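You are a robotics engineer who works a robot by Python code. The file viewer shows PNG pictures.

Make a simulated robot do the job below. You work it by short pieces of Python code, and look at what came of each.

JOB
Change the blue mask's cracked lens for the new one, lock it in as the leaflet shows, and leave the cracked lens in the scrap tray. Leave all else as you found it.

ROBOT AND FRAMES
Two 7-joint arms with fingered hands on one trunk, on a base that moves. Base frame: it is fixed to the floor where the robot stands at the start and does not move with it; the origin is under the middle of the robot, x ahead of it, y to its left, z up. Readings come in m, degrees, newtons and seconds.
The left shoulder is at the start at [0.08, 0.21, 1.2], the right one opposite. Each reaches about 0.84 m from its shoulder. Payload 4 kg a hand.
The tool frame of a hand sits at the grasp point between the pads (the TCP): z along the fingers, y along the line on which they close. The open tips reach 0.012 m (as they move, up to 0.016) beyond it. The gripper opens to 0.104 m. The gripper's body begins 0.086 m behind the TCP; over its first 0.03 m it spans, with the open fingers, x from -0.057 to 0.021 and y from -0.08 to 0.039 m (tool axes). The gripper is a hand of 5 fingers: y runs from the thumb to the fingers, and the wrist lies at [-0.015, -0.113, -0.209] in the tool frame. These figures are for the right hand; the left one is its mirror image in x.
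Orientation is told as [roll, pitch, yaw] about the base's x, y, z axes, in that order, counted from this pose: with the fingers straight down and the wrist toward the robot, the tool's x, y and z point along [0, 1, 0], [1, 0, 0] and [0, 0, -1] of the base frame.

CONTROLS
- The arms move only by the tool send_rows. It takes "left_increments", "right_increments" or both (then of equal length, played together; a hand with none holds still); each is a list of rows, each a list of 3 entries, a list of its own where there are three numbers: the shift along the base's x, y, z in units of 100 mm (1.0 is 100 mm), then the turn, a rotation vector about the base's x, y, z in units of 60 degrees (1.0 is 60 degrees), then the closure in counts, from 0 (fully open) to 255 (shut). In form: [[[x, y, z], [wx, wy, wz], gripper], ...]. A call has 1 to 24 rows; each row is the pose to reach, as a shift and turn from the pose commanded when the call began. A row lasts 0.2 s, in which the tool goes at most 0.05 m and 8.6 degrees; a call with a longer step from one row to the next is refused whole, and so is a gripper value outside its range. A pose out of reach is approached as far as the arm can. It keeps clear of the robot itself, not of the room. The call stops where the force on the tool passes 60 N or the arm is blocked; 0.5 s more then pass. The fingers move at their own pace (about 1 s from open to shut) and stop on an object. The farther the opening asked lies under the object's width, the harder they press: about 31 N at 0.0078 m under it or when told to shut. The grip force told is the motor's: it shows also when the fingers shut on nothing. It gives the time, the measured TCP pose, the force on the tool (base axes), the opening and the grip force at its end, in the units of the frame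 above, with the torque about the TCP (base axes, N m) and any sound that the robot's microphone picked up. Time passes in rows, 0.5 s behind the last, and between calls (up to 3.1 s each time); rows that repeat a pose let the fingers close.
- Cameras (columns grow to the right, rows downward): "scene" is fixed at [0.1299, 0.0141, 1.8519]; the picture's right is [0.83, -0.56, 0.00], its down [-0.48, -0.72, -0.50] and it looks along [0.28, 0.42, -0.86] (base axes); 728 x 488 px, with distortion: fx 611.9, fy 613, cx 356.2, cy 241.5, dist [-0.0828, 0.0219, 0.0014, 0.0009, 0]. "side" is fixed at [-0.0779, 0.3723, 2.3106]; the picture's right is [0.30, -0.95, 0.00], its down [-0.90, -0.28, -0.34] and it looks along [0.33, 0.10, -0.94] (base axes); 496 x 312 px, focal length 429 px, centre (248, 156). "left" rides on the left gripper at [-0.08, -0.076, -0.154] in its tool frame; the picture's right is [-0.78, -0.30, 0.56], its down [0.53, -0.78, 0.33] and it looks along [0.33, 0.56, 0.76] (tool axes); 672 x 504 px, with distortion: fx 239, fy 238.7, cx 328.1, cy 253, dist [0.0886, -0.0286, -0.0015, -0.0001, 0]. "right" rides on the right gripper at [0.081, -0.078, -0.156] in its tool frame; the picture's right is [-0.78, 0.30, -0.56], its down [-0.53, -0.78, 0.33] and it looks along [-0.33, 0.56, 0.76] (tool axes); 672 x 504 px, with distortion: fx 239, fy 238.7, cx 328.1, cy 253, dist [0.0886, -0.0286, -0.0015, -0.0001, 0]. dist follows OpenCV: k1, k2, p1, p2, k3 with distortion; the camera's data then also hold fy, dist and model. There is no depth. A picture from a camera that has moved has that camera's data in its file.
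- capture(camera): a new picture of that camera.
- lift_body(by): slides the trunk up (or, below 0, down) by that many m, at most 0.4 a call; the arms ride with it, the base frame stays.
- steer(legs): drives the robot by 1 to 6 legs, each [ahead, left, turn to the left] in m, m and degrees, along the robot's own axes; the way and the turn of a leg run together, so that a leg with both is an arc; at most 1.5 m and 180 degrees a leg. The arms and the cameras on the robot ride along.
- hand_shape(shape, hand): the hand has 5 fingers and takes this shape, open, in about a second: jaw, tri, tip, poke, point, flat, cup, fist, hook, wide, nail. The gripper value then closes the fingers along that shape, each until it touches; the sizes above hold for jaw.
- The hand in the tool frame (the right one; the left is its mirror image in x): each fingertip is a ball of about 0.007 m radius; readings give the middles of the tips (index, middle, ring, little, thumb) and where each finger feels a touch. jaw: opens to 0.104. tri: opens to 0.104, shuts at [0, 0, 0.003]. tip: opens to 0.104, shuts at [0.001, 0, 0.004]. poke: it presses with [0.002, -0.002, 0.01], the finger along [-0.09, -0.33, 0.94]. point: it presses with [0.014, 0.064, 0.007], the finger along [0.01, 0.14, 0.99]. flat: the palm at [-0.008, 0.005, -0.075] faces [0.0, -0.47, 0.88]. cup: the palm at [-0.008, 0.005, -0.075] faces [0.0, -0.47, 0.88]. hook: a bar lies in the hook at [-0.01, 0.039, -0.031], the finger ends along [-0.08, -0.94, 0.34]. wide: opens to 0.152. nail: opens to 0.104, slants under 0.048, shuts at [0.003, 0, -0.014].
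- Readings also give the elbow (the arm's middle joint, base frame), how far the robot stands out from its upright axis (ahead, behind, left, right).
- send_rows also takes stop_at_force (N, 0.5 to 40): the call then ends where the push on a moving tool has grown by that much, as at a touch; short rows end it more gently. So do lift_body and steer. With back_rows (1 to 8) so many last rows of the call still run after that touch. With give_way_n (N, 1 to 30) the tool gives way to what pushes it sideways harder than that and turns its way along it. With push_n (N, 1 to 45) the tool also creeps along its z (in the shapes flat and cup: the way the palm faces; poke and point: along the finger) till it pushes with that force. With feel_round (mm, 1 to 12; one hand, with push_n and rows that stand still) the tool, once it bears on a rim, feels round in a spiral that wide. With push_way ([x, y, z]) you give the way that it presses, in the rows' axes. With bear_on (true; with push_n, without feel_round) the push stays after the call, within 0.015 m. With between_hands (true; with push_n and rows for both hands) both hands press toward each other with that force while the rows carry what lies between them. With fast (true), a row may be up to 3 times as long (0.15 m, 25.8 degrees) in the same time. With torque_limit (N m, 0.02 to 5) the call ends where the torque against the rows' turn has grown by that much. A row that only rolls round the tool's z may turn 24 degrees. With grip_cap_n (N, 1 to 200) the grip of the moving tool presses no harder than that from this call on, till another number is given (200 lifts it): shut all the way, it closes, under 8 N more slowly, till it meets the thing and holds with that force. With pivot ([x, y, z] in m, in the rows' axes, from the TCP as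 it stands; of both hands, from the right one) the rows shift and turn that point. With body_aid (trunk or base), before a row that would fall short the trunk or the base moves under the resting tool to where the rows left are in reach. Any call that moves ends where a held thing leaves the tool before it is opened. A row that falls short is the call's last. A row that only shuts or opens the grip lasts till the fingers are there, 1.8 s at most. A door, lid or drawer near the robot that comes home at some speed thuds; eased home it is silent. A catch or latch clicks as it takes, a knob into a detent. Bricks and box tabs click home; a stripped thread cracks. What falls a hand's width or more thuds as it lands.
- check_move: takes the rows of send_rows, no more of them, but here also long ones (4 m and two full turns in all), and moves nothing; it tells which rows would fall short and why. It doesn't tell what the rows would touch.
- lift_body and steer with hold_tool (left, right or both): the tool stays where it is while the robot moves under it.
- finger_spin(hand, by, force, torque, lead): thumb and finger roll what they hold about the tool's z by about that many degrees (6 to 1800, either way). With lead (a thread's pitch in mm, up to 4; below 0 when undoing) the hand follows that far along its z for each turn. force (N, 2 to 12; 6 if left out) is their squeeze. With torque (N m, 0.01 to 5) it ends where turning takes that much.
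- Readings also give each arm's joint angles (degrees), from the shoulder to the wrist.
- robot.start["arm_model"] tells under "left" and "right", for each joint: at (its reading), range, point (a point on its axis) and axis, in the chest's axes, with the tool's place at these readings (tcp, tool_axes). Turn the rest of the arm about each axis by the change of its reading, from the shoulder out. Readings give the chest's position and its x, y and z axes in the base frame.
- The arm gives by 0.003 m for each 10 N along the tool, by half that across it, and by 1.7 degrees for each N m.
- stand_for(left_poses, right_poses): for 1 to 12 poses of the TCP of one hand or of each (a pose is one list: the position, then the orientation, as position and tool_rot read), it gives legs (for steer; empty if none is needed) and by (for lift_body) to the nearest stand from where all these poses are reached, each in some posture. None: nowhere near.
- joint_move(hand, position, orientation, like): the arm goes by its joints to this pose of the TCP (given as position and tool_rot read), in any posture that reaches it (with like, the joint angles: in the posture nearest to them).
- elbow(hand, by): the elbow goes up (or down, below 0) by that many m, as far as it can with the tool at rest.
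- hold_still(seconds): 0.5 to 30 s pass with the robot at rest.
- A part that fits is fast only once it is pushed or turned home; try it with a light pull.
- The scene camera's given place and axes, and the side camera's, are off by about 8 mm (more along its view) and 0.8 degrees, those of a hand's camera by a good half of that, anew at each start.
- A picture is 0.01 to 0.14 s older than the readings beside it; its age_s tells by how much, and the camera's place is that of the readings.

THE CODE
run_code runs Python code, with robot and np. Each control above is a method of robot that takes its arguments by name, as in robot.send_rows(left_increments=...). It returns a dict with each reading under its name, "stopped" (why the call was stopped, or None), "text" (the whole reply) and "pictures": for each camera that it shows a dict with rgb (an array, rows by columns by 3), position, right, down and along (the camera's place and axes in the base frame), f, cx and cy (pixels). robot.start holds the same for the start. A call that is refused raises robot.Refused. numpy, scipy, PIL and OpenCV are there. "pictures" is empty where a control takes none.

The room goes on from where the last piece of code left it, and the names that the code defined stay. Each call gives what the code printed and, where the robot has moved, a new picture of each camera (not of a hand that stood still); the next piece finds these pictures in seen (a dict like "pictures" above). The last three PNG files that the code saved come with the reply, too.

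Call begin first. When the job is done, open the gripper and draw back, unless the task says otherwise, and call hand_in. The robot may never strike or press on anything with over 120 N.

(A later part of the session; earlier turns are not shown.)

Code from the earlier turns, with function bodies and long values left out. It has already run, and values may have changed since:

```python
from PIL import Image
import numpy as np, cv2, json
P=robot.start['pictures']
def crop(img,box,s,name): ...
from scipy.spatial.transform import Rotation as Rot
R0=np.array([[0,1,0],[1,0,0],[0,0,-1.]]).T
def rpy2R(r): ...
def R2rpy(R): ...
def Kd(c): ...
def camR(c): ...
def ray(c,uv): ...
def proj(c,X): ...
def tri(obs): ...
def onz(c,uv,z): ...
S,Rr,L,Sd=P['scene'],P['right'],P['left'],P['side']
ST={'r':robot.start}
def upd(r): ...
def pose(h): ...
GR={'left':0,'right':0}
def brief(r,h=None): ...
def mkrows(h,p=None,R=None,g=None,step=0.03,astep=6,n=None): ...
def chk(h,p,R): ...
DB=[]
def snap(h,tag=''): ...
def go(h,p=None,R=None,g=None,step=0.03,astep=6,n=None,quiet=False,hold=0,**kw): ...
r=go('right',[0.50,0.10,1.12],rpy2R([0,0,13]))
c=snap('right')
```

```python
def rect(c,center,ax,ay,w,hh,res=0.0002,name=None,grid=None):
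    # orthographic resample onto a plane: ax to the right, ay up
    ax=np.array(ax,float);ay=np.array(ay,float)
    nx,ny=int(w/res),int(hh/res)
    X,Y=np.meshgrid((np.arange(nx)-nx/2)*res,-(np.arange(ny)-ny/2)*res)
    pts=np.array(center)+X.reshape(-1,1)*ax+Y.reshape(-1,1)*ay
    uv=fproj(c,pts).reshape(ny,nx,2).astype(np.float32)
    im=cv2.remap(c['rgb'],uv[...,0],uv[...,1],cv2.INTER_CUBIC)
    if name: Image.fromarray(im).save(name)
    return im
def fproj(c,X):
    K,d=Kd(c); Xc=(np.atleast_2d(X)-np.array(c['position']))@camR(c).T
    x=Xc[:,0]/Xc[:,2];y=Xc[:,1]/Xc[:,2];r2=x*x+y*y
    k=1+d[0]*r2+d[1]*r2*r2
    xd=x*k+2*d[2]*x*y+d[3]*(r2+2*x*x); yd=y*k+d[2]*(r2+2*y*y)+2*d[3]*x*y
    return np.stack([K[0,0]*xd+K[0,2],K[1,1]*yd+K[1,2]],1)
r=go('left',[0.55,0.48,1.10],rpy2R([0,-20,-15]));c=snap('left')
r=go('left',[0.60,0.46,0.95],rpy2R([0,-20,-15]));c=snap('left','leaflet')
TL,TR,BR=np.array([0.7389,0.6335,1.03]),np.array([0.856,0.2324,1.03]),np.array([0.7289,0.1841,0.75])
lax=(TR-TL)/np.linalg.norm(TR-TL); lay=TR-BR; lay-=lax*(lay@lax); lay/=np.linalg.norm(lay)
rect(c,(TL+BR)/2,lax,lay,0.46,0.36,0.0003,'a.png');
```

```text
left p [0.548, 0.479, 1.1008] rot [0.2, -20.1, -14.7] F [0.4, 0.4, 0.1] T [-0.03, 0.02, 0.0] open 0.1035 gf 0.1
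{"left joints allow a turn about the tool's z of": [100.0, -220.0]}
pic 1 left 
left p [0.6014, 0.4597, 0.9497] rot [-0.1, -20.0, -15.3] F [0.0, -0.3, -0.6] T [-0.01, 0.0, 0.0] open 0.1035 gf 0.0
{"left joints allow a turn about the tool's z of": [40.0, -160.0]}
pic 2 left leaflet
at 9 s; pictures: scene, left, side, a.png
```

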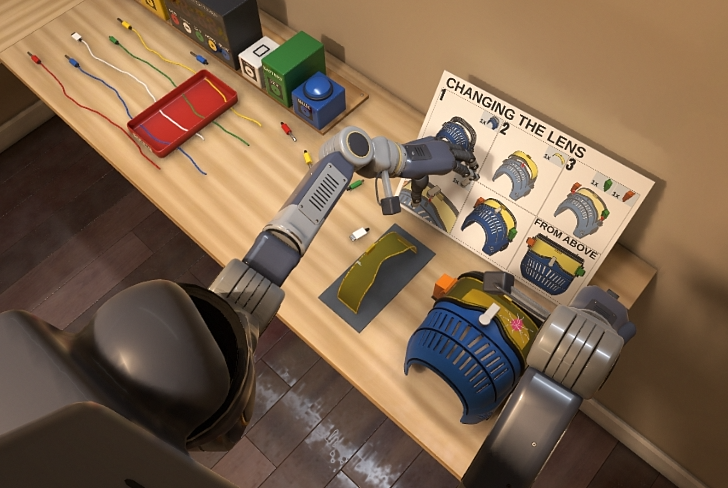

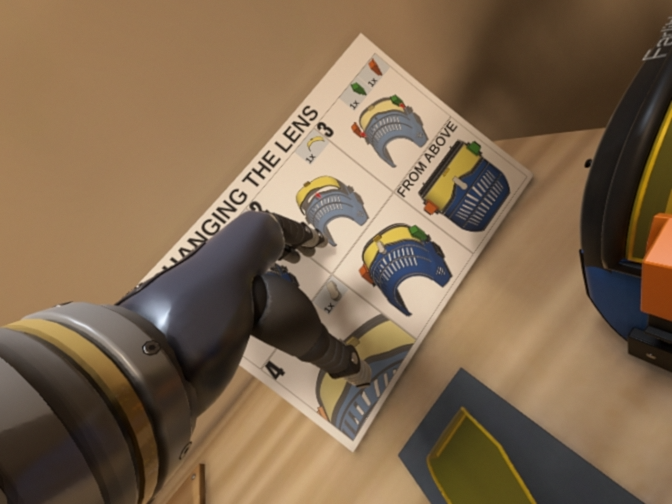

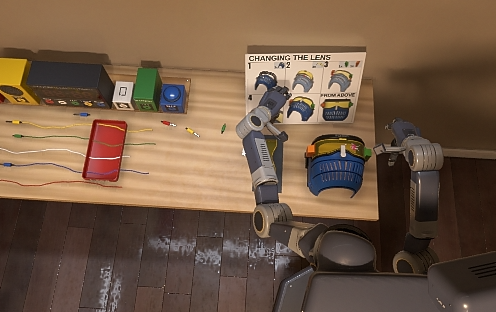

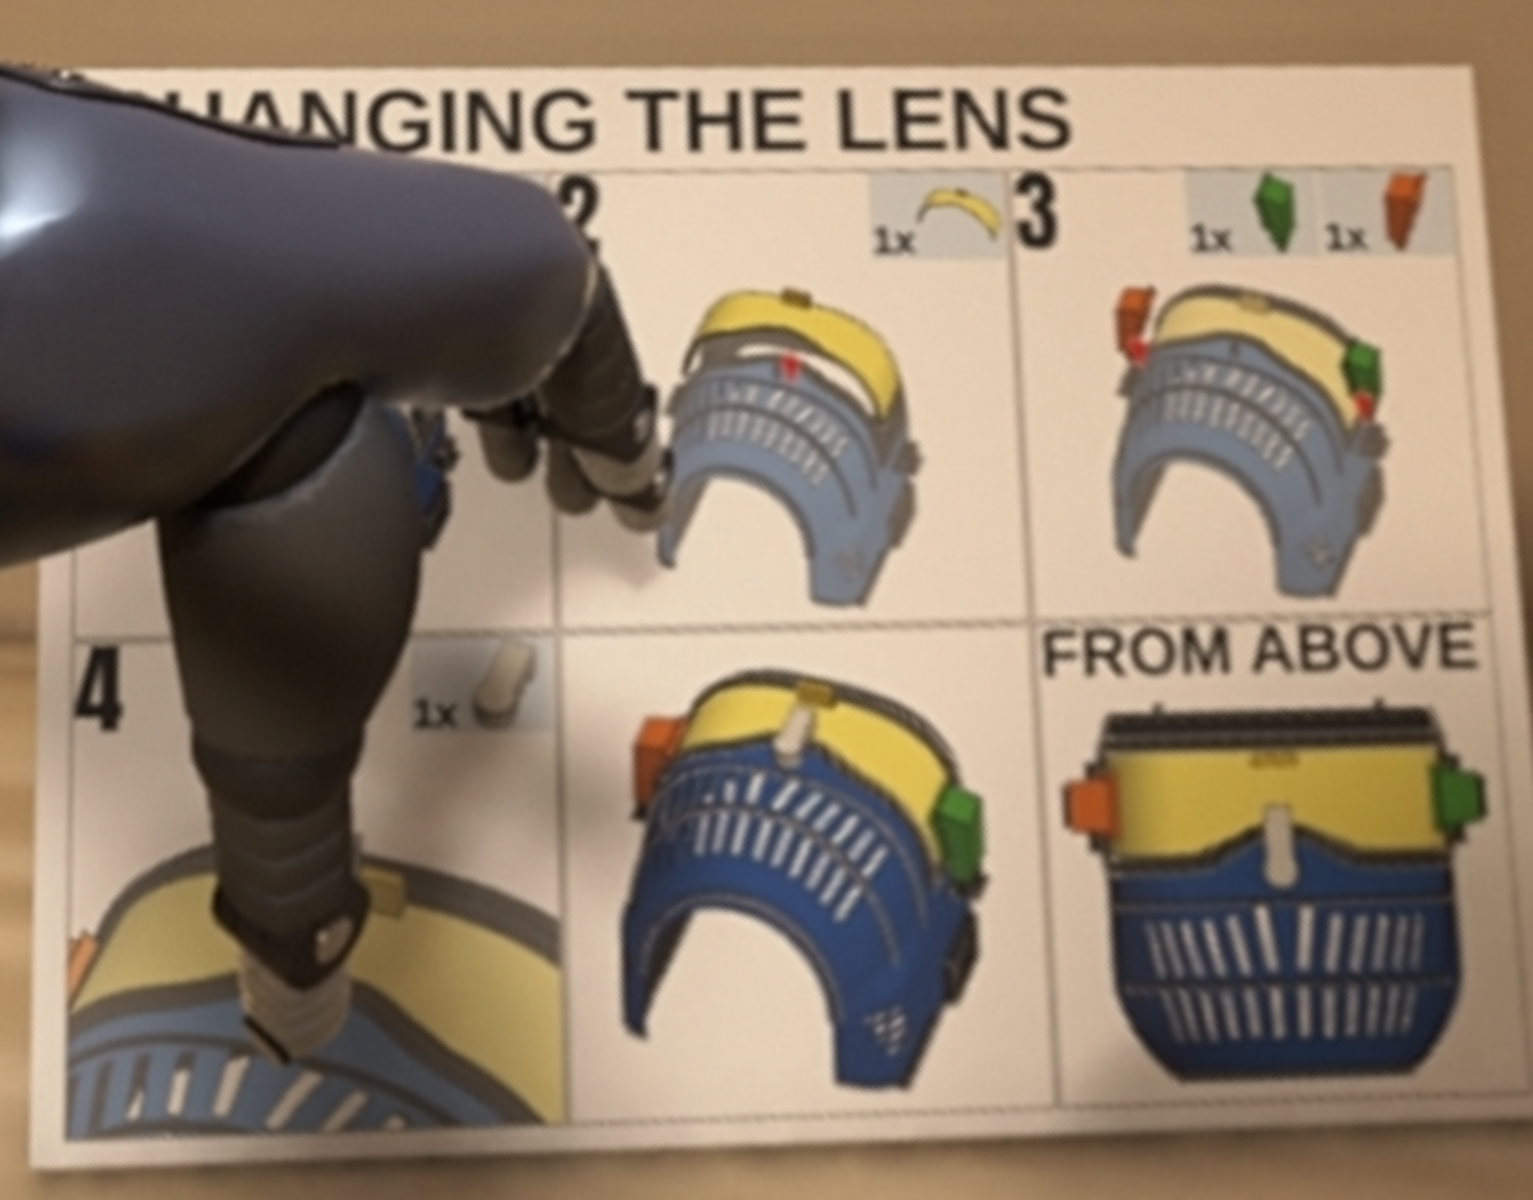

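```python
r=go('left',[0.56,0.60,0.90],rpy2R([0,-20,-15]));c=snap('left','leaflet')
rect(c,(TL+BR)/2-0.08*lax-0.0*lay,lax,lay,0.30,0.32,0.0003,'a.png');
r=go('left',[0.50,0.50,0.95],rpy2R([0,-10,-15]));c=snap('left','mask')
r=go('left',[0.47,0.44,0.94],rpy2R([-15,-5,-40]));c=snap('left','mask')
crop(c['rgb'],(330,0,672,400),3,'b.png')
```

```text
left p [0.5689, 0.5604, 0.9137] rot [-0.3, -20.1, -14.7] F [0.4, -0.5, 0.8] T [-0.03, 0.02, -0.01] open 0.1035 gf 0.1
{'left hand out of reach, approached as far as the arm can': 'row 5 (row 5: joint 4 at its end (1 is at the shoulder); short by 0.016 m and 0.0 degrees)', "left joints allow a turn about the tool's z of": [0.0, -40.0]}
pic 3 left leaflet
left p [0.4996, 0.5006, 0.9509] rot [0.4, -9.9, -14.9] F [-0.4, 0.6, -0.5] T [-0.03, -0.01, 0.01] open 0.1035 gf 0.1
{"left joints allow a turn about the tool's z of": [60.0, -190.0]}
pic 4 left mask
left p [0.471, 0.4396, 0.9406] rot [-15.0, -5.3, -40.0] F [-0.2, -0.3, 0.1] T [-0.01, 0.02, 0.02] open 0.1035 gf 0.0
{"left joints allow a turn about the tool's z of": [20.0, -190.0]}
pic 5 left mask
at 14 s; pictures: scene, left, side, a.png, b.png
```

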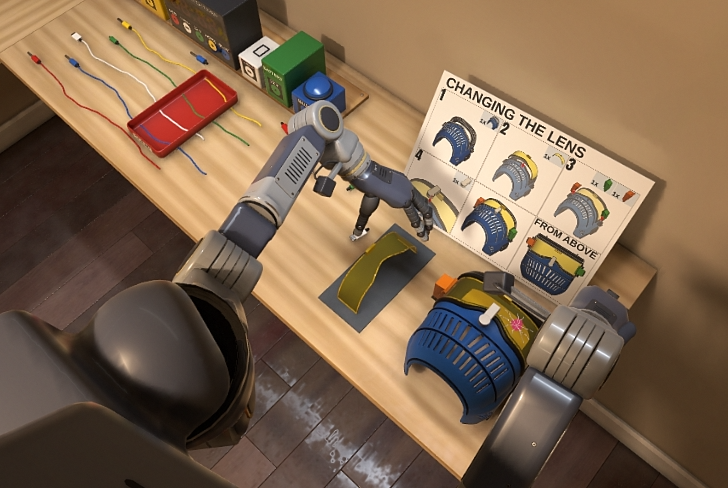

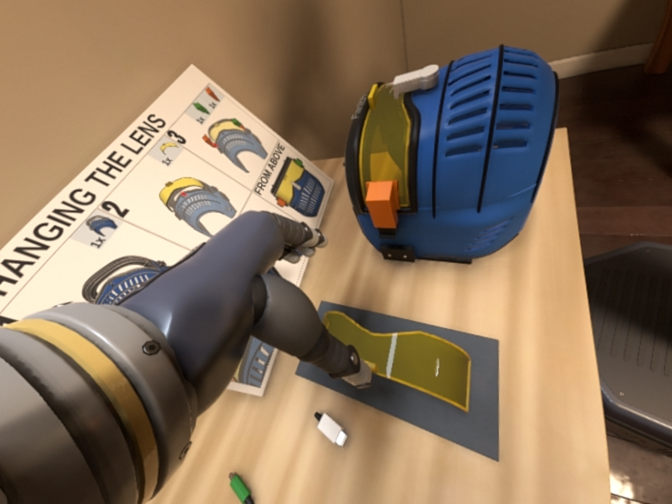

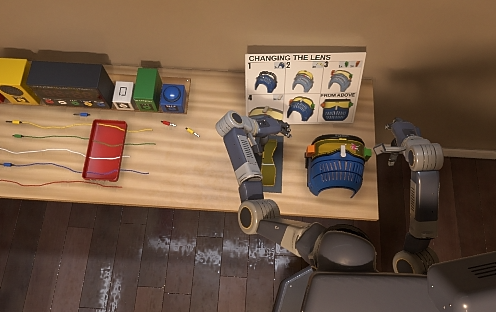

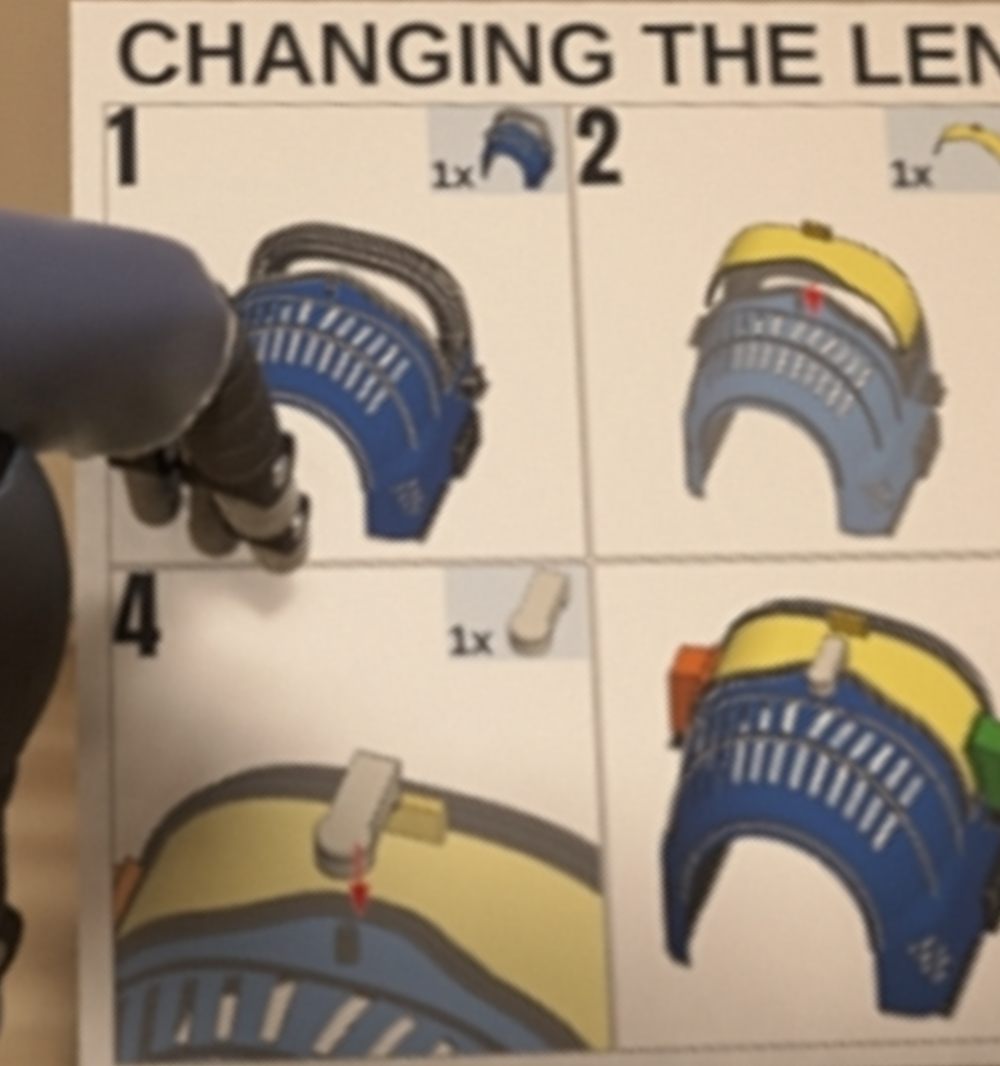

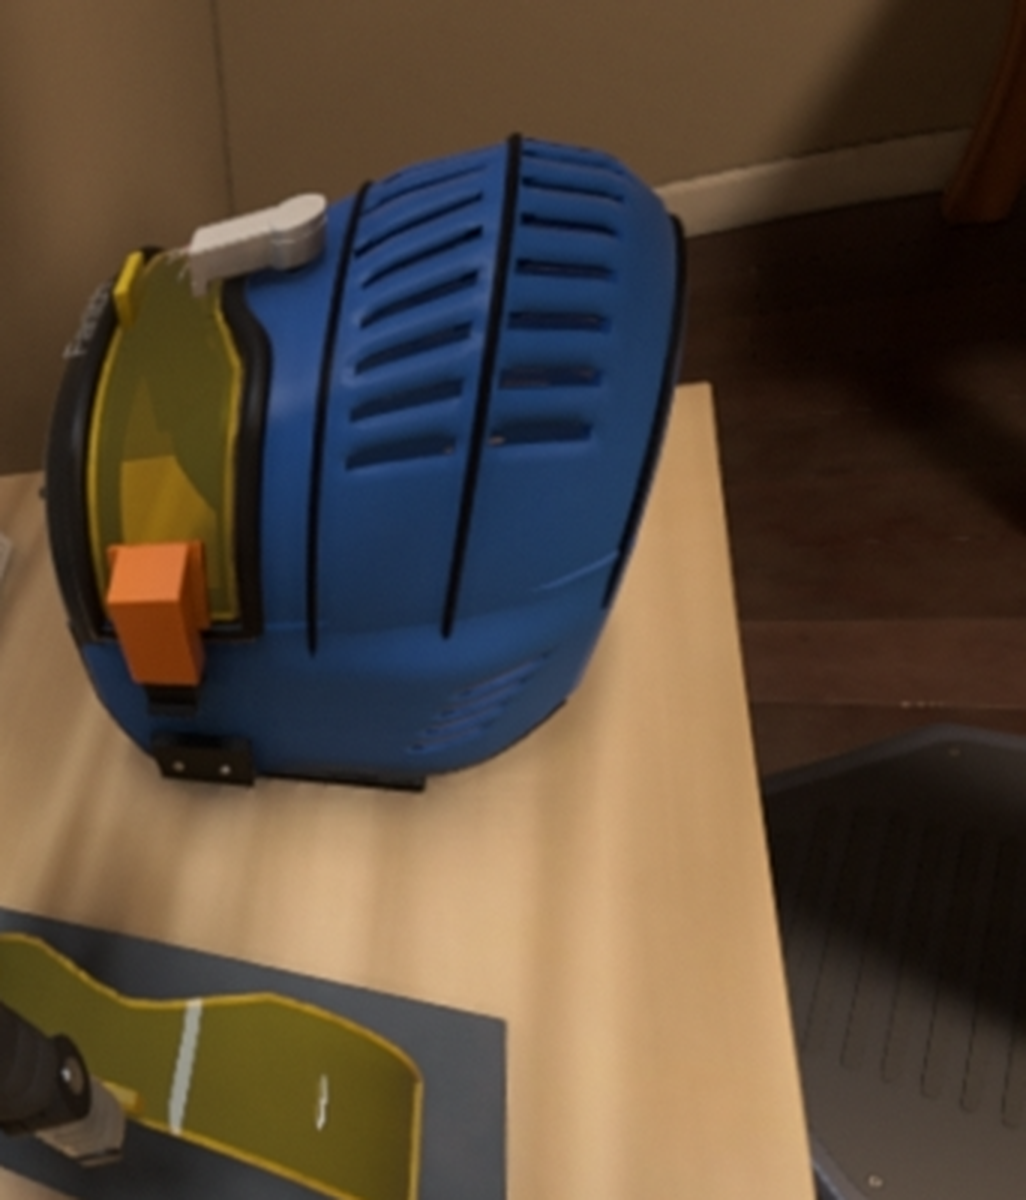

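```python
def seq(h,lst,tag=''):
    out=[]
    for p,rp in lst:
        r=go(h,p,rpy2R(rp),quiet=True,hold=1)
        ex=[k for k in r if 'out of reach' in k]
        print(h,r[h+'_position'],r[h+'_tool_rot'],r[h+'_joint angles'],[r[k] for k in ex])
        out.append(snap(h,tag))
        if r.get('stopped'): break
    return out
def montage(cs,name,cols=2,s=1):
    ims=[c['rgb'] if isinstance(c,dict) else c for c in cs]
    h=max(i.shape[0] for i in ims);w=max(i.shape[1] for i in ims)
    rows=(len(ims)+cols-1)//cols
    M=np.zeros((rows*h,cols*w,3),np.uint8)
    for k,i in enumerate(ims): M[k//cols*h:k//cols*h+i.shape[0],k%cols*w:k%cols*w+i.shape[1]]=i
    im=Image.fromarray(M)
    if s!=1: im=im.resize((int(im.width*s),int(im.height*s)),Image.LANCZOS)
    im.save(name)
cs=seq('left',[([0.50,0.46,0.95],[0,-40,5]),([0.52,0.43,0.95],[0,0,10]),([0.50,0.42,0.95],[-20,10,-30]),([0.47,0.40,0.96],[-10,0,-70]),([0.50,0.38,1.04],[0,0,-30]),([0.50,0.28,1.04],[0,0,-10])])
montage(cs,'a.png')
```

```text
left [0.5013, 0.46, 0.9499] [-0.2, -39.9, 4.7] [79.9, 8.3, -33.5, 73.3, 85.8, -42.3, -90.0] []
pic 6 left 
left [0.5191, 0.4323, 0.9502] [0.4, 0.1, 9.9] [62.4, 27.4, -42.3, 78.2, 25.1, -62.4, -12.0] []
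pic 7 left 
left [0.5004, 0.4202, 0.9504] [-20.4, 10.1, -30.0] [52.7, 50.8, -38.2, 40.5, 61.5, -85.6, -53.2] []
pic 8 left 
left [0.4694, 0.3993, 0.9597] [-9.5, -0.1, -69.8] [54.0, 50.8, -42.6, 43.3, 68.0, -98.1, -91.6] []
pic 9 left 
left [0.5, 0.3811, 1.0398] [-0.3, 0.0, -30.2] [62.5, 37.9, -40.0, 82.6, 52.6, -86.0, -45.0] []
pic 10 left 
left [0.5023, 0.2787, 1.0405] [0.1, 0.0, -9.8] [53.8, 24.7, -44.9, 102.0, 26.7, -82.0, -10.5] []
pic 11 left
at 27 s; pictures: scene, left, side, a.png
```

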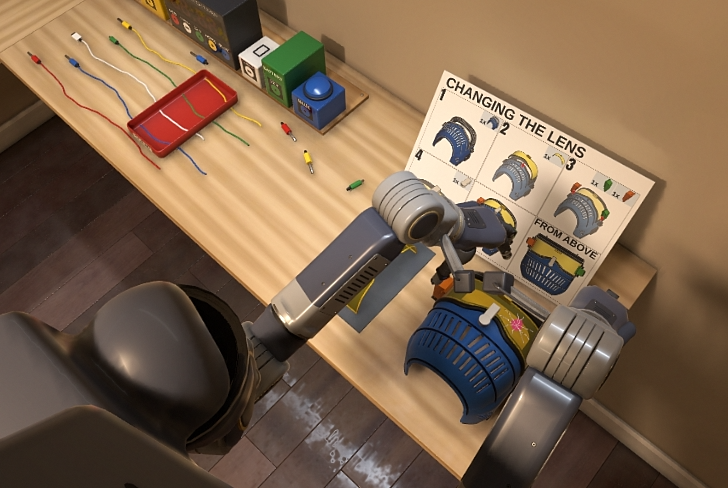

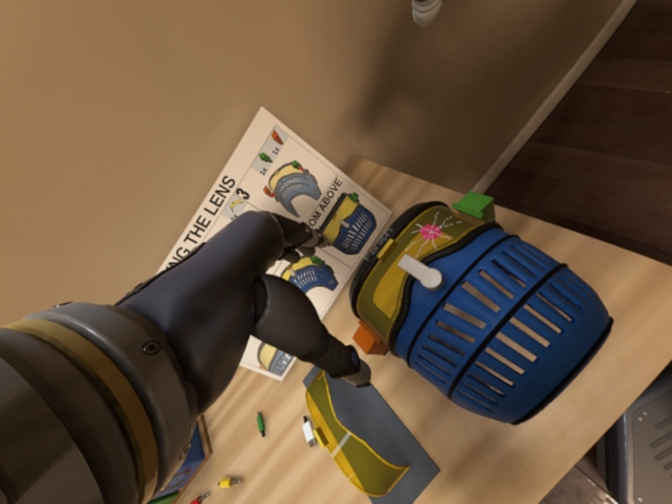

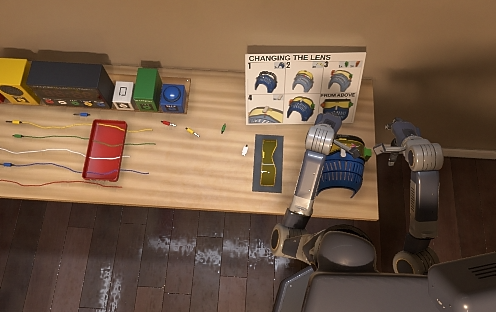

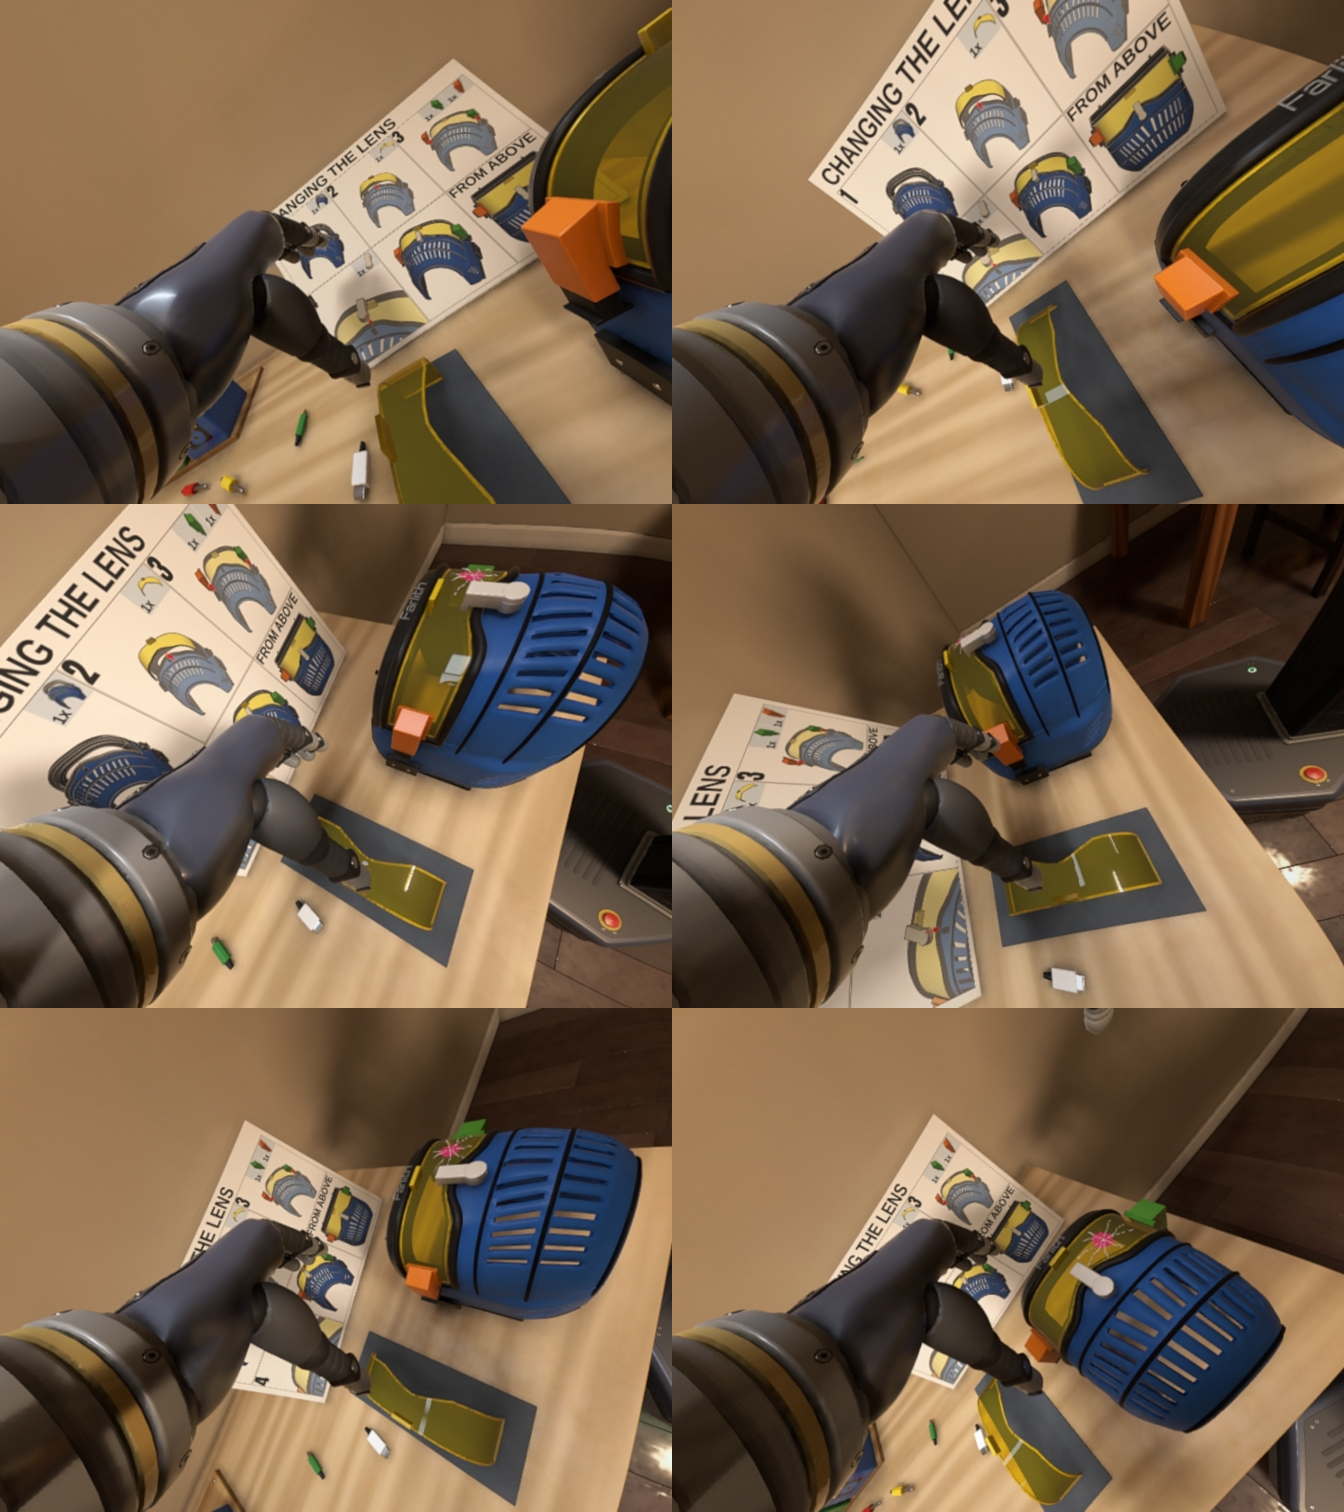

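```python
cs=seq('left',[([0.45,0.55,1.08],[0,0,-10])])
cs=seq('right',[([0.54,0.17,1.05],[0,0,30]),([0.56,0.06,1.04],[0,0,55]),([0.58,0.0,0.96],[15,0,65]),([0.58,0.0,0.95],[0,0,20]),([0.57,-0.01,0.94],[0,-40,20]),([0.56,0.0,0.93],[30,-10,40]),([0.52,0.1,1.08],[0,-20,40]),([0.50,0.32,1.08],[0,-10,30])])
montage(cs,'a.png')
```

```text
left [0.4461, 0.5499, 1.0774] [-0.1, -0.1, -10.0] [73.2, 46.5, -30.0, 73.2, 51.6, -88.7, -45.9] []
pic 12 left 
right [0.5401, 0.1697, 1.0517] [0.1, -0.1, 30.2] [-55.4, 48.7, 29.9, 63.2, -21.4, -69.2, -2.4] []
pic 13 right 
right [0.5602, 0.0584, 1.0391] [-0.3, -0.2, 54.8] [-40.5, 44.3, 33.6, 69.6, 2.7, -80.7, -45.4] []
pic 14 right 
right [0.5796, 0.0031, 0.96] [15.3, 0.4, 65.2] [-19.7, 53.4, 36.0, 34.9, 11.2, -81.4, -65.7] []
pic 15 right 
right [0.5798, -0.0031, 0.9491] [-0.3, -0.4, 19.9] [-44.8, 33.5, 39.6, 68.8, -12.6, -58.6, -13.6] []
pic 16 right 
right [0.5702, -0.0099, 0.9383] [0.0, -39.7, 19.9] [-37.3, 5.5, 18.5, 73.0, 27.4, -1.6, -29.4] []
pic 17 right 
right [0.5601, 0.0011, 0.9308] [30.1, -10.1, 40.2] [-6.3, 33.0, 5.6, 48.6, 52.4, -66.7, -47.0] []
pic 18 right 
right [0.5207, 0.0986, 1.0828] [0.1, -20.1, 39.7] [-25.5, 23.5, -6.1, 93.3, 10.1, -59.8, -7.7] []
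pic 19 right 
right [0.4983, 0.3177, 1.0781] [-0.1, -9.9, 30.2] [-51.7, 56.7, -10.9, 45.0, -15.2, -60.3, 33.7] []
pic 20 right
at 45 s; pictures: scene, right, left, side
```

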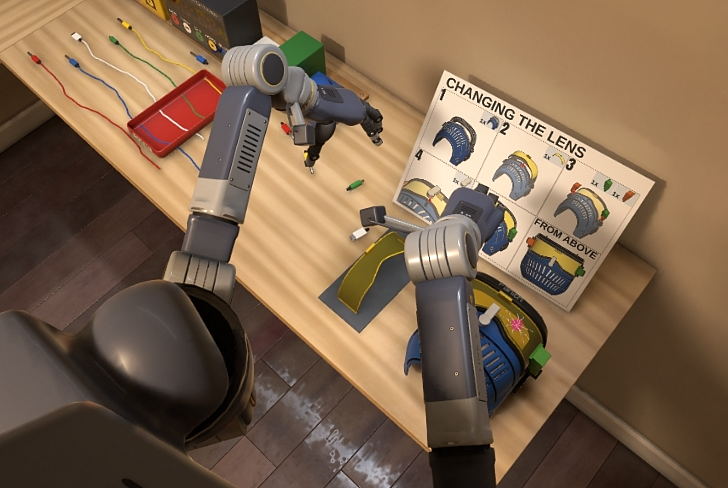

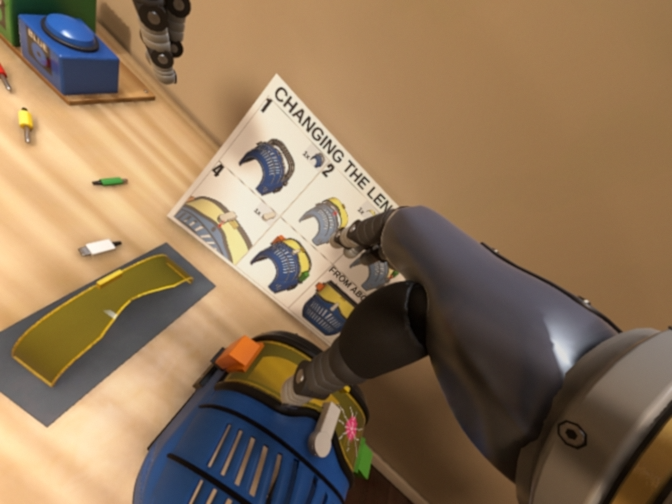

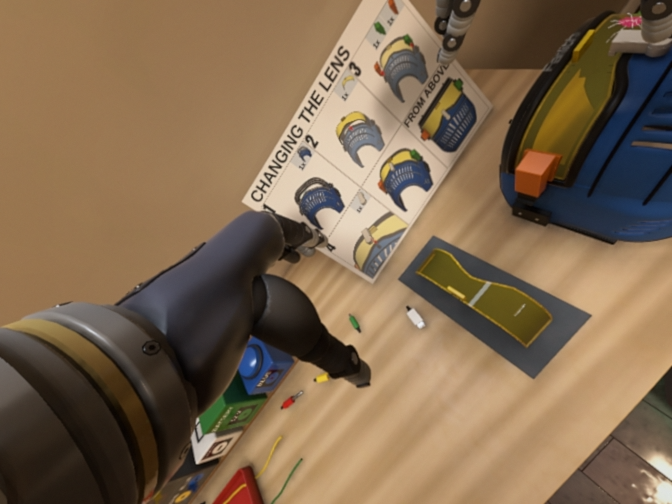

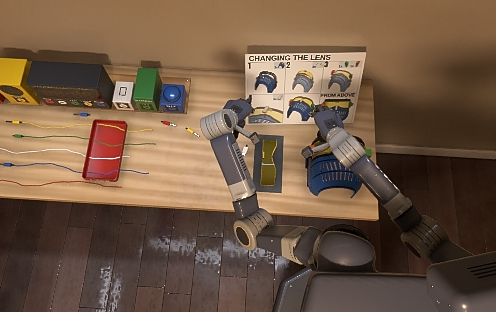

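View /workdir/runs/start0/a.png

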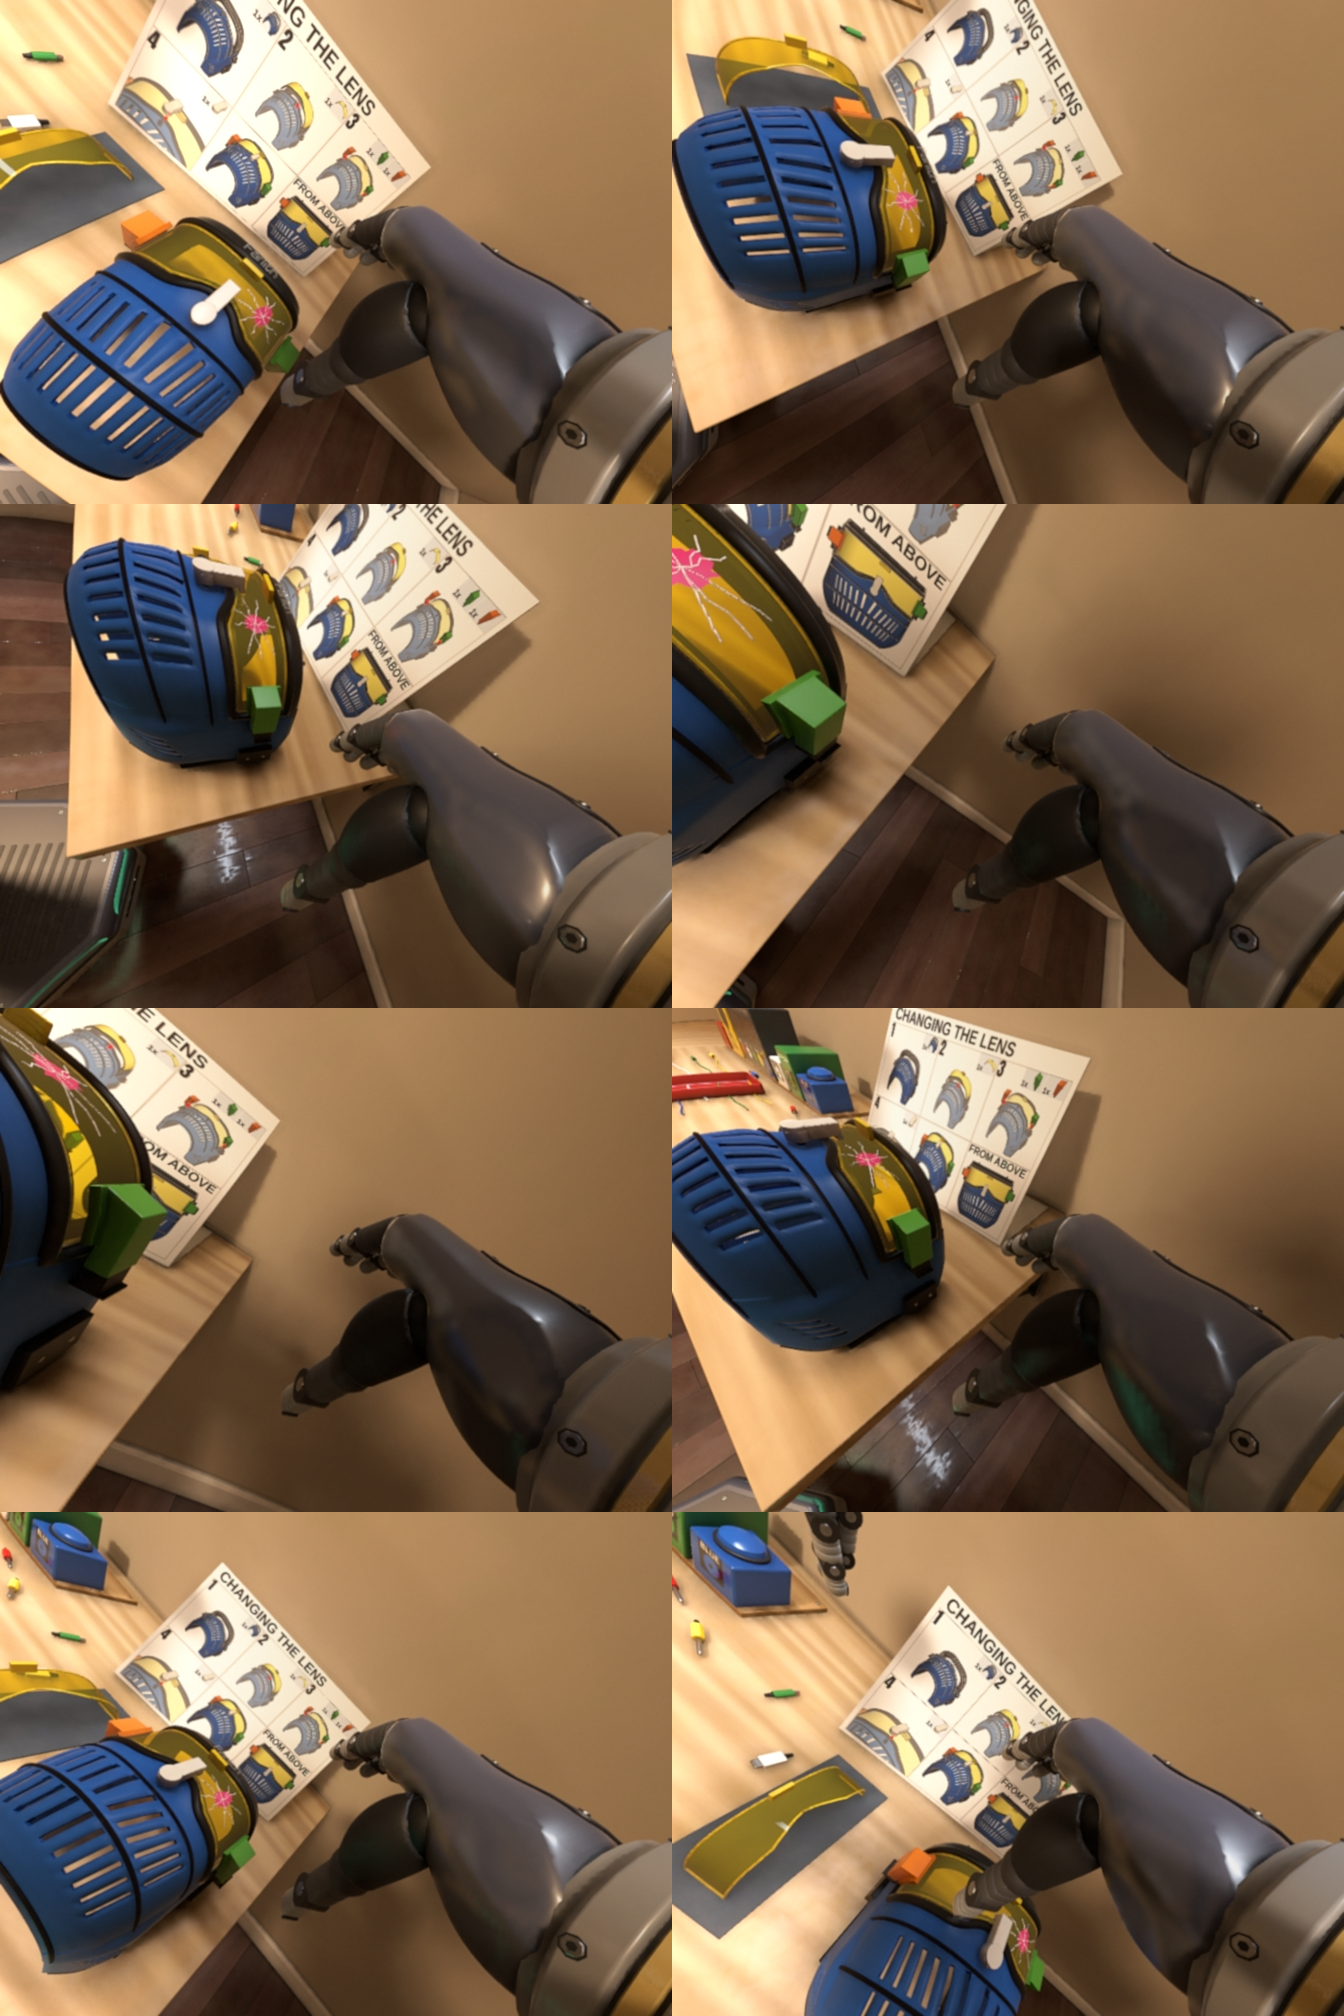

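```python
from scipy.optimize import least_squares
from scipy.sparse import lil_matrix
import time
for k in ['scene','side','left','right']:
    c=dict(P[k]); c['cam']=k;c['tag']='start'
    if k in('left','right'):
        c['p']=np.array(robot.start[k+'_position']);c['R']=rpy2R(robot.start[k+'_tool_rot'])
    DB.append(c)
print(len(DB))
# hand masks
HM={}
m=np.zeros((504,672),np.uint8); cv2.fillPoly(m,[np.array([(322,235),(400,198),(440,200),(620,320),(672,320),(672,504),(505,504),(420,370),(340,395),(285,418),(270,395),(335,330),(345,300),(390,275),(340,268)])],1);HM['right']=m
m=np.zeros((504,672),np.uint8); cv2.fillPoly(m,[np.array([(336,240),(265,203),(230,208),(110,295),(0,315),(0,504),(165,504),(205,425),(255,350),(320,380),(368,395),(380,375),(325,315),(300,275),(325,262)])],1);HM['left']=m
sift=cv2.SIFT_create(nfeatures=5000,contrastThreshold=0.015)
def planefeat(c,center,ax,ay,w,hh,res):
    im=rect(c,center,ax,ay,w,hh,res); g=cv2.cvtColor(im,cv2.COLOR_RGB2GRAY).astype(np.float32)
    mm=np.ones(c['rgb'].shape[:2],np.uint8)*255
    if c['cam'] in HM: mm[HM[c['cam']]>0]=0
    mm[:3]=0;mm[-3:]=0;mm[:,:3]=0;mm[:,-3:]=0
    c2=dict(c);c2['rgb']=mm
    return g,rect(c2,center,ax,ay,w,hh,res)>200
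ctr=(TL+BR)/2;res=0.0007;W,H=0.47,0.37
def pl2w(x,y): return ctr+(x-int(W/res)/2)*res*lax-(y-int(H/res)/2)*res*lay
PF=[planefeat(c,ctr,lax,lay,W,H,res) for c in DB]
ref=3
g0,m0=PF[ref]
tracks=[]
def addtracks(ref,pts):
    g0,m0=PF[ref];hs=20;sr=24
    for x,y in pts:
        x=int(x);y=int(y)
        if min(x,y)<hs+sr or x>=g0.shape[1]-hs-sr or y>=g0.shape[0]-hs-sr or not m0[y-hs:y+hs+1,x-hs:x+hs+1].all(): continue
        T=cv2.GaussianBlur(g0,(0,0),1.2)[y-hs:y+hs+1,x-hs:x+hs+1]; tr=[]
        for i,(g,m) in enumerate(PF):
            if DB[i]['cam']=='side': continue
            if not m[y-hs-6:y+hs+7,x-hs-6:x+hs+7].all(): continue
            cc=cv2.matchTemplate(g[y-hs-sr:y+hs+sr+1,x-hs-sr:x+hs+sr+1],T,cv2.TM_CCOEFF_NORMED)
            _,mx,_,(a,b)=cv2.minMaxLoc(cc)
            if mx<0.88 or a in(0,2*sr) or b in (0,2*sr): continue
            da=0.5*(cc[b,a-1]-cc[b,a+1])/(cc[b,a-1]-2*cc[b,a]+cc[b,a+1]);db=0.5*(cc[b-1,a]-cc[b+1,a])/(cc[b-1,a]-2*cc[b,a]+cc[b+1,a])
            tr.append((i,fproj(DB[i],pl2w(x+a+da-sr,y+b+db-sr))[0]))
        if len(tr)>=4: tracks.append((pl2w(x,y),tr))
for ref in (3,2):
    g0,m0=PF[ref]
    pts=cv2.goodFeaturesToTrack(cv2.GaussianBlur(g0,(0,0),2),60,0.03,28,mask=cv2.erode(m0.astype(np.uint8),np.ones((45,45))),blockSize=15)[:,0]
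    addtracks(ref,pts)
print(len(tracks),np.bincount([i for t in tracks for i,_ in t[1]]))
```

```text
25
106 [  2  93  86  99 100  60  89  70  65  12  45  31 104  13   2   0   0   0
   1   1  31  90   0 104   1]
at 45 s; pictures: none, as the robot has not moved
```

```python
CAL={k:np.zeros(6) for k in['left','right','scene','side']}
def corr(c,x=None,dv=None):
    x=CAL[c['cam']] if x is None else x
    if dv is not None: x=x+dv
    Rc=camR(c); Rn=Rot.from_rotvec(x[3:]).as_matrix()@Rc
    d=dict(c); d['position']=np.array(c['position'])+Rc.T@x[:3]; d['right'],d['down'],d['along']=Rn
    return d
def BA(tracks,sig_p=0.0004,sig_r=0.08):
    cams=['left','right','scene','side'];nv=len(DB);nt=len(tracks)
    oi=np.array([i for t in tracks for i,_ in t[1]]);ot=np.array([k for k,t in enumerate(tracks) for _ in t[1]]);ouv=np.array([uv for t in tracks for _,uv in t[1]])
    ci=np.array([cams.index(c['cam']) for c in DB])
    Rc=np.array([camR(c) for c in DB]);pc=np.array([c['position'] for c in DB])
    KK=np.array([[c['f'],c.get('fy',c['f']),c['cx'],c['cy'],*Kd(c)[1][:4]] for c in DB])[oi]
    sv=np.array([[sig_p]*3+[np.radians(sig_r)]*3 if c['cam'] in('left','right') else [1e-5]*6 for c in DB])
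    sc=np.array([[0.004]*3+[0.007]*3]*2+[[0.01]*3+[0.012]*3]*2)
    def f(z):
        C=z[:24].reshape(4,6)*sc;V=z[24:24+6*nv].reshape(nv,6)*sv;X=z[24+6*nv:].reshape(nt,3)*1e-3
        x=C[ci]+V
        Rn=Rot.from_rotvec(x[:,3:]).as_matrix()@Rc; pn=pc+np.einsum('nji,nj->ni',Rc,x[:,:3])
        Xc=np.einsum('nij,nj->ni',Rn[oi],X[ot]-pn[oi])
        a=Xc[:,0]/Xc[:,2];b=Xc[:,1]/Xc[:,2];r2=a*a+b*b;k=1+KK[:,4]*r2+KK[:,5]*r2*r2
        u=KK[:,0]*(a*k+2*KK[:,6]*a*b+KK[:,7]*(r2+2*a*a))+KK[:,2];v=KK[:,1]*(b*k+KK[:,6]*(r2+2*b*b)+2*KK[:,7]*a*b)+KK[:,3]
        e=(np.stack([u,v],1)-ouv)/0.4
        n=np.linalg.norm(e,axis=1,keepdims=True)+1e-9; e=e*np.sqrt(np.log1p(n*n/2)*2)/n
        return np.r_[e.ravel(),z[:24+6*nv]]
    z0=np.r_[(np.array([CAL[k] for k in cams])/sc).ravel(),np.zeros(6*nv),np.array([t[0] for t in tracks]).ravel()*1e3]
    no=len(oi);J=lil_matrix((2*no+24+6*nv,len(z0)),dtype=int)
    for n in range(no):
        J[2*n:2*n+2,6*ci[oi[n]]:6*ci[oi[n]]+6]=1;J[2*n:2*n+2,24+6*oi[n]:30+6*oi[n]]=1;J[2*n:2*n+2,24+6*nv+3*ot[n]:27+6*nv+3*ot[n]]=1
    for n in range(24+6*nv):J[2*no+n,n]=1
    from scipy.optimize._numdiff import approx_derivative,group_columns
    from scipy.sparse.linalg import spsolve
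    from scipy.sparse import identity
    J=J.tocsr();grp=group_columns(J);z=z0;lam=1e-2;r=f(z)
    for it in range(60):
        Jm=approx_derivative(f,z,method='2-point',abs_step=1e-5,sparsity=(J,grp))
        Hh=(Jm.T@Jm).tocsc()
        while lam<1e6:
            dz=spsolve(Hh+lam*identity(len(z),format='csc'),-Jm.T@r);r2=f(z+dz)
            if r2@r2<r@r: break
            lam*=5
        else: break
        gain=r@r-r2@r2;z=z+dz;r=r2;lam/=5
        if gain<0.01:break
    C=z[:24].reshape(4,6)*sc;V=z[24:24+6*nv].reshape(nv,6)*sv;X=z[24+6*nv:].reshape(nt,3)*1e-3
    cov=np.linalg.inv(Hh.toarray())
    sd=np.sqrt(np.diag(cov))[:24].reshape(4,6)*sc
    for k,x,s in zip(cams,C,sd): CAL[k]=x;print(k,(x[:3]*1e3).round(1),np.degrees(x[3:]).round(2),'sd',(s[:3]*1e3).round(1),np.degrees(s[3:]).round(2))
    print('it',it,'med px',np.median(np.abs(r[:2*no]))*0.4,'view rms mm',V[:,:3].std()*1e3,'deg',np.degrees(V[:,3:].std()))
    for i in range(nv): DB[i]['dv']=V[i]
    return X
t0=time.time();X=BA(tracks);print(time.time()-t0)
def CC(c):
    if isinstance(c,int): c=DB[c]
    return corr(c,dv=c.get('dv'))
mu=X.mean(0);u_,s_,vt=np.linalg.svd(X-mu);nrm=vt[2];print(s_,nrm,(ctr-mu)@nrm)
ctr=ctr-((ctr-mu)@nrm)*nrm;lax-=(lax@nrm)*nrm;lax/=np.linalg.norm(lax);lay-=(lay@nrm)*nrm+(lay@lax)*lax;lay/=np.linalg.norm(lay)
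```

```text
left [ -1.7  -2.3 -13.7] [0.21 0.38 0.21] sd [0.5 0.7 0.6] [0.06 0.08 0.07]
right [ 2.4 -0.4 11.2] [ 0.01 -0.29 -0.12] sd [2.  1.6 0.8] [0.19 0.24 0.12]
scene [  2.3   2.3 -14.3] [ 0.03  0.88 -0.37] sd [3.8 3.6 1.7] [0.16 0.18 0.11]
side [0. 0. 0.] [0. 0. 0.] sd [10. 10. 10.] [0.69 0.69 0.69]
it 19 med px 0.0422335526323707 view rms mm 0.2547281452561593 deg 0.04878291471347453
1.3621642589569092
[0.99637208 0.80152569 0.00192081] [-0.82036523 -0.27621807  0.50070396] -0.03180009264357704
at 45 s; pictures: none, as the robot has not moved
```

```python
CS=[CC(c) for c in DB]
PF=[planefeat(c,ctr,lax,lay,W,H,res) for c in CS]
def hp(g): return cv2.GaussianBlur(g,(0,0),1.3)-cv2.GaussianBlur(g,(0,0),8)
PH=[hp(g) for g,m in PF]
tracks=[]
def addtracks(ref,pts,thr=0.75):
    g0,m0=PH[ref],PF[ref][1];hs=18;sr=22
    for x,y in pts:
        x=int(x);y=int(y)
        if min(x,y)<hs+sr or x>=g0.shape[1]-hs-sr or y>=g0.shape[0]-hs-sr or not m0[y-hs:y+hs+1,x-hs:x+hs+1].all(): continue
        T=g0[y-hs:y+hs+1,x-hs:x+hs+1]; tr=[]
        for i,(g,m) in enumerate(PF):
            if not m[y-hs-6:y+hs+7,x-hs-6:x+hs+7].all(): continue
            cc=cv2.matchTemplate(PH[i][y-hs-sr:y+hs+sr+1,x-hs-sr:x+hs+sr+1],T,cv2.TM_CCOEFF_NORMED)
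            _,mx,_,(a,b)=cv2.minMaxLoc(cc)
            if mx<thr or a in(0,2*sr) or b in (0,2*sr): continue
            da=0.5*(cc[b,a-1]-cc[b,a+1])/(cc[b,a-1]-2*cc[b,a]+cc[b,a+1]);db=0.5*(cc[b-1,a]-cc[b+1,a])/(cc[b-1,a]-2*cc[b,a]+cc[b+1,a])
            tr.append((i,fproj(CS[i],pl2w(x+a+da-sr,y+b+db-sr))[0]))
        if len(tr)>=4: tracks.append((pl2w(x,y),tr))
for ref in (3,2,14):
    g0,m0=PF[ref]
    pts=cv2.goodFeaturesToTrack(cv2.GaussianBlur(g0,(0,0),2),50,0.03,28,mask=cv2.erode(m0.astype(np.uint8),np.ones((45,45))),blockSize=15)[:,0]
    addtracks(ref,pts)
print(len(tracks),np.bincount([i for t in tracks for i,_ in t[1]]))
X=BA(tracks)
tracks=[(x,t[1]) for x,t in zip(X,tracks)]
def zoom(cs,Xw,half=0.03,size=420,name='a.png',cols=3,pts=None,lines=None,gain=1):
    ims=[];info=[]
    for c in cs:
        idx=c if isinstance(c,int) else -1
        c=CC(c);uv=fproj(c,Xw)[0]
        hp_=max(8,int(max(np.linalg.norm(fproj(c,np.array(Xw)+half*np.array(c[k]))[0]-uv) for k in('right','down'))))
        x0,y0=int(uv[0])-hp_,int(uv[1])-hp_;s=size/(2*hp_)
        M=np.array([[1/s,0,x0],[0,1/s,y0]]);im=cv2.warpAffine(c['rgb'],M,(size,size),flags=cv2.INTER_CUBIC|cv2.WARP_INVERSE_MAP)
        if gain!=1: im=(255*(im/255.)**(1/gain)).astype(np.uint8)
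        if pts is not None:
            for q in fproj(c,pts): cv2.circle(im,(int((q[0]-x0)*s),int((q[1]-y0)*s)),2,(255,0,255),-1)
        if lines is not None:
            for ln in lines:
                q=(fproj(c,ln)-[x0,y0])*s; cv2.polylines(im,[(q*16).astype(np.int32)],False,(255,0,255),1,cv2.LINE_AA,4)
        cv2.putText(im,str(idx),(5,20),0,0.7,(255,255,255),2)
        ims.append(im);info.append((c,x0,y0,s))
    montage(ims,name,cols); ZI[name]=(info,size,cols)
ZI={}
def zobs(name,x,y):
    info,size,cols=ZI[name];k=int(y//size)*cols+int(x//size);c,x0,y0,s=info[k]
    return c,(x0+(x%size)/s,y0+(y%size)/s)
def ztri(name,*xy): return tri([zobs(name,*q) for q in xy])
zoom([5,6,7,8,9,10,13,0,20],[0.50,0.32,0.90],0.04,name='a.png')
zoom([15,16,17,18,14,19,13,0,11],[0.547,0.127,0.90],0.04,name='b.png',gain=1.4)
zoom([5,8,10,11,13,14,15,18,0],[0.51,0.222,0.97],0.04,name='c.png')
```

```text
146 [113 124 115 128 126  90 122 104  91  24  59  51 139 123 132 117  20  58
 122 136  84 146 142 143  73]
left [ -1.9  -2.2 -14.2] [0.19 0.4  0.28] sd [0.4 0.5 0.4] [0.05 0.06 0.06]
right [ 1.2 -1.8 10.2] [ 0.11 -0.39 -0.21] sd [0.5 0.6 0.5] [0.06 0.06 0.06]
scene [  3.8   2.6 -14.4] [ 0.02  0.96 -0.27] sd [2.4 2.6 1.2] [0.12 0.12 0.08]
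side [ 1.8 -2.5 -4.4] [ 0.16 -0.29  0.07] sd [4.5 4.8 2.3] [0.17 0.16 0.1 ]
it 18 med px 0.03344105961803517 view rms mm 0.32015501966754906 deg 0.06325738461927584
at 45 s; pictures: a.png, b.png, c.png
```

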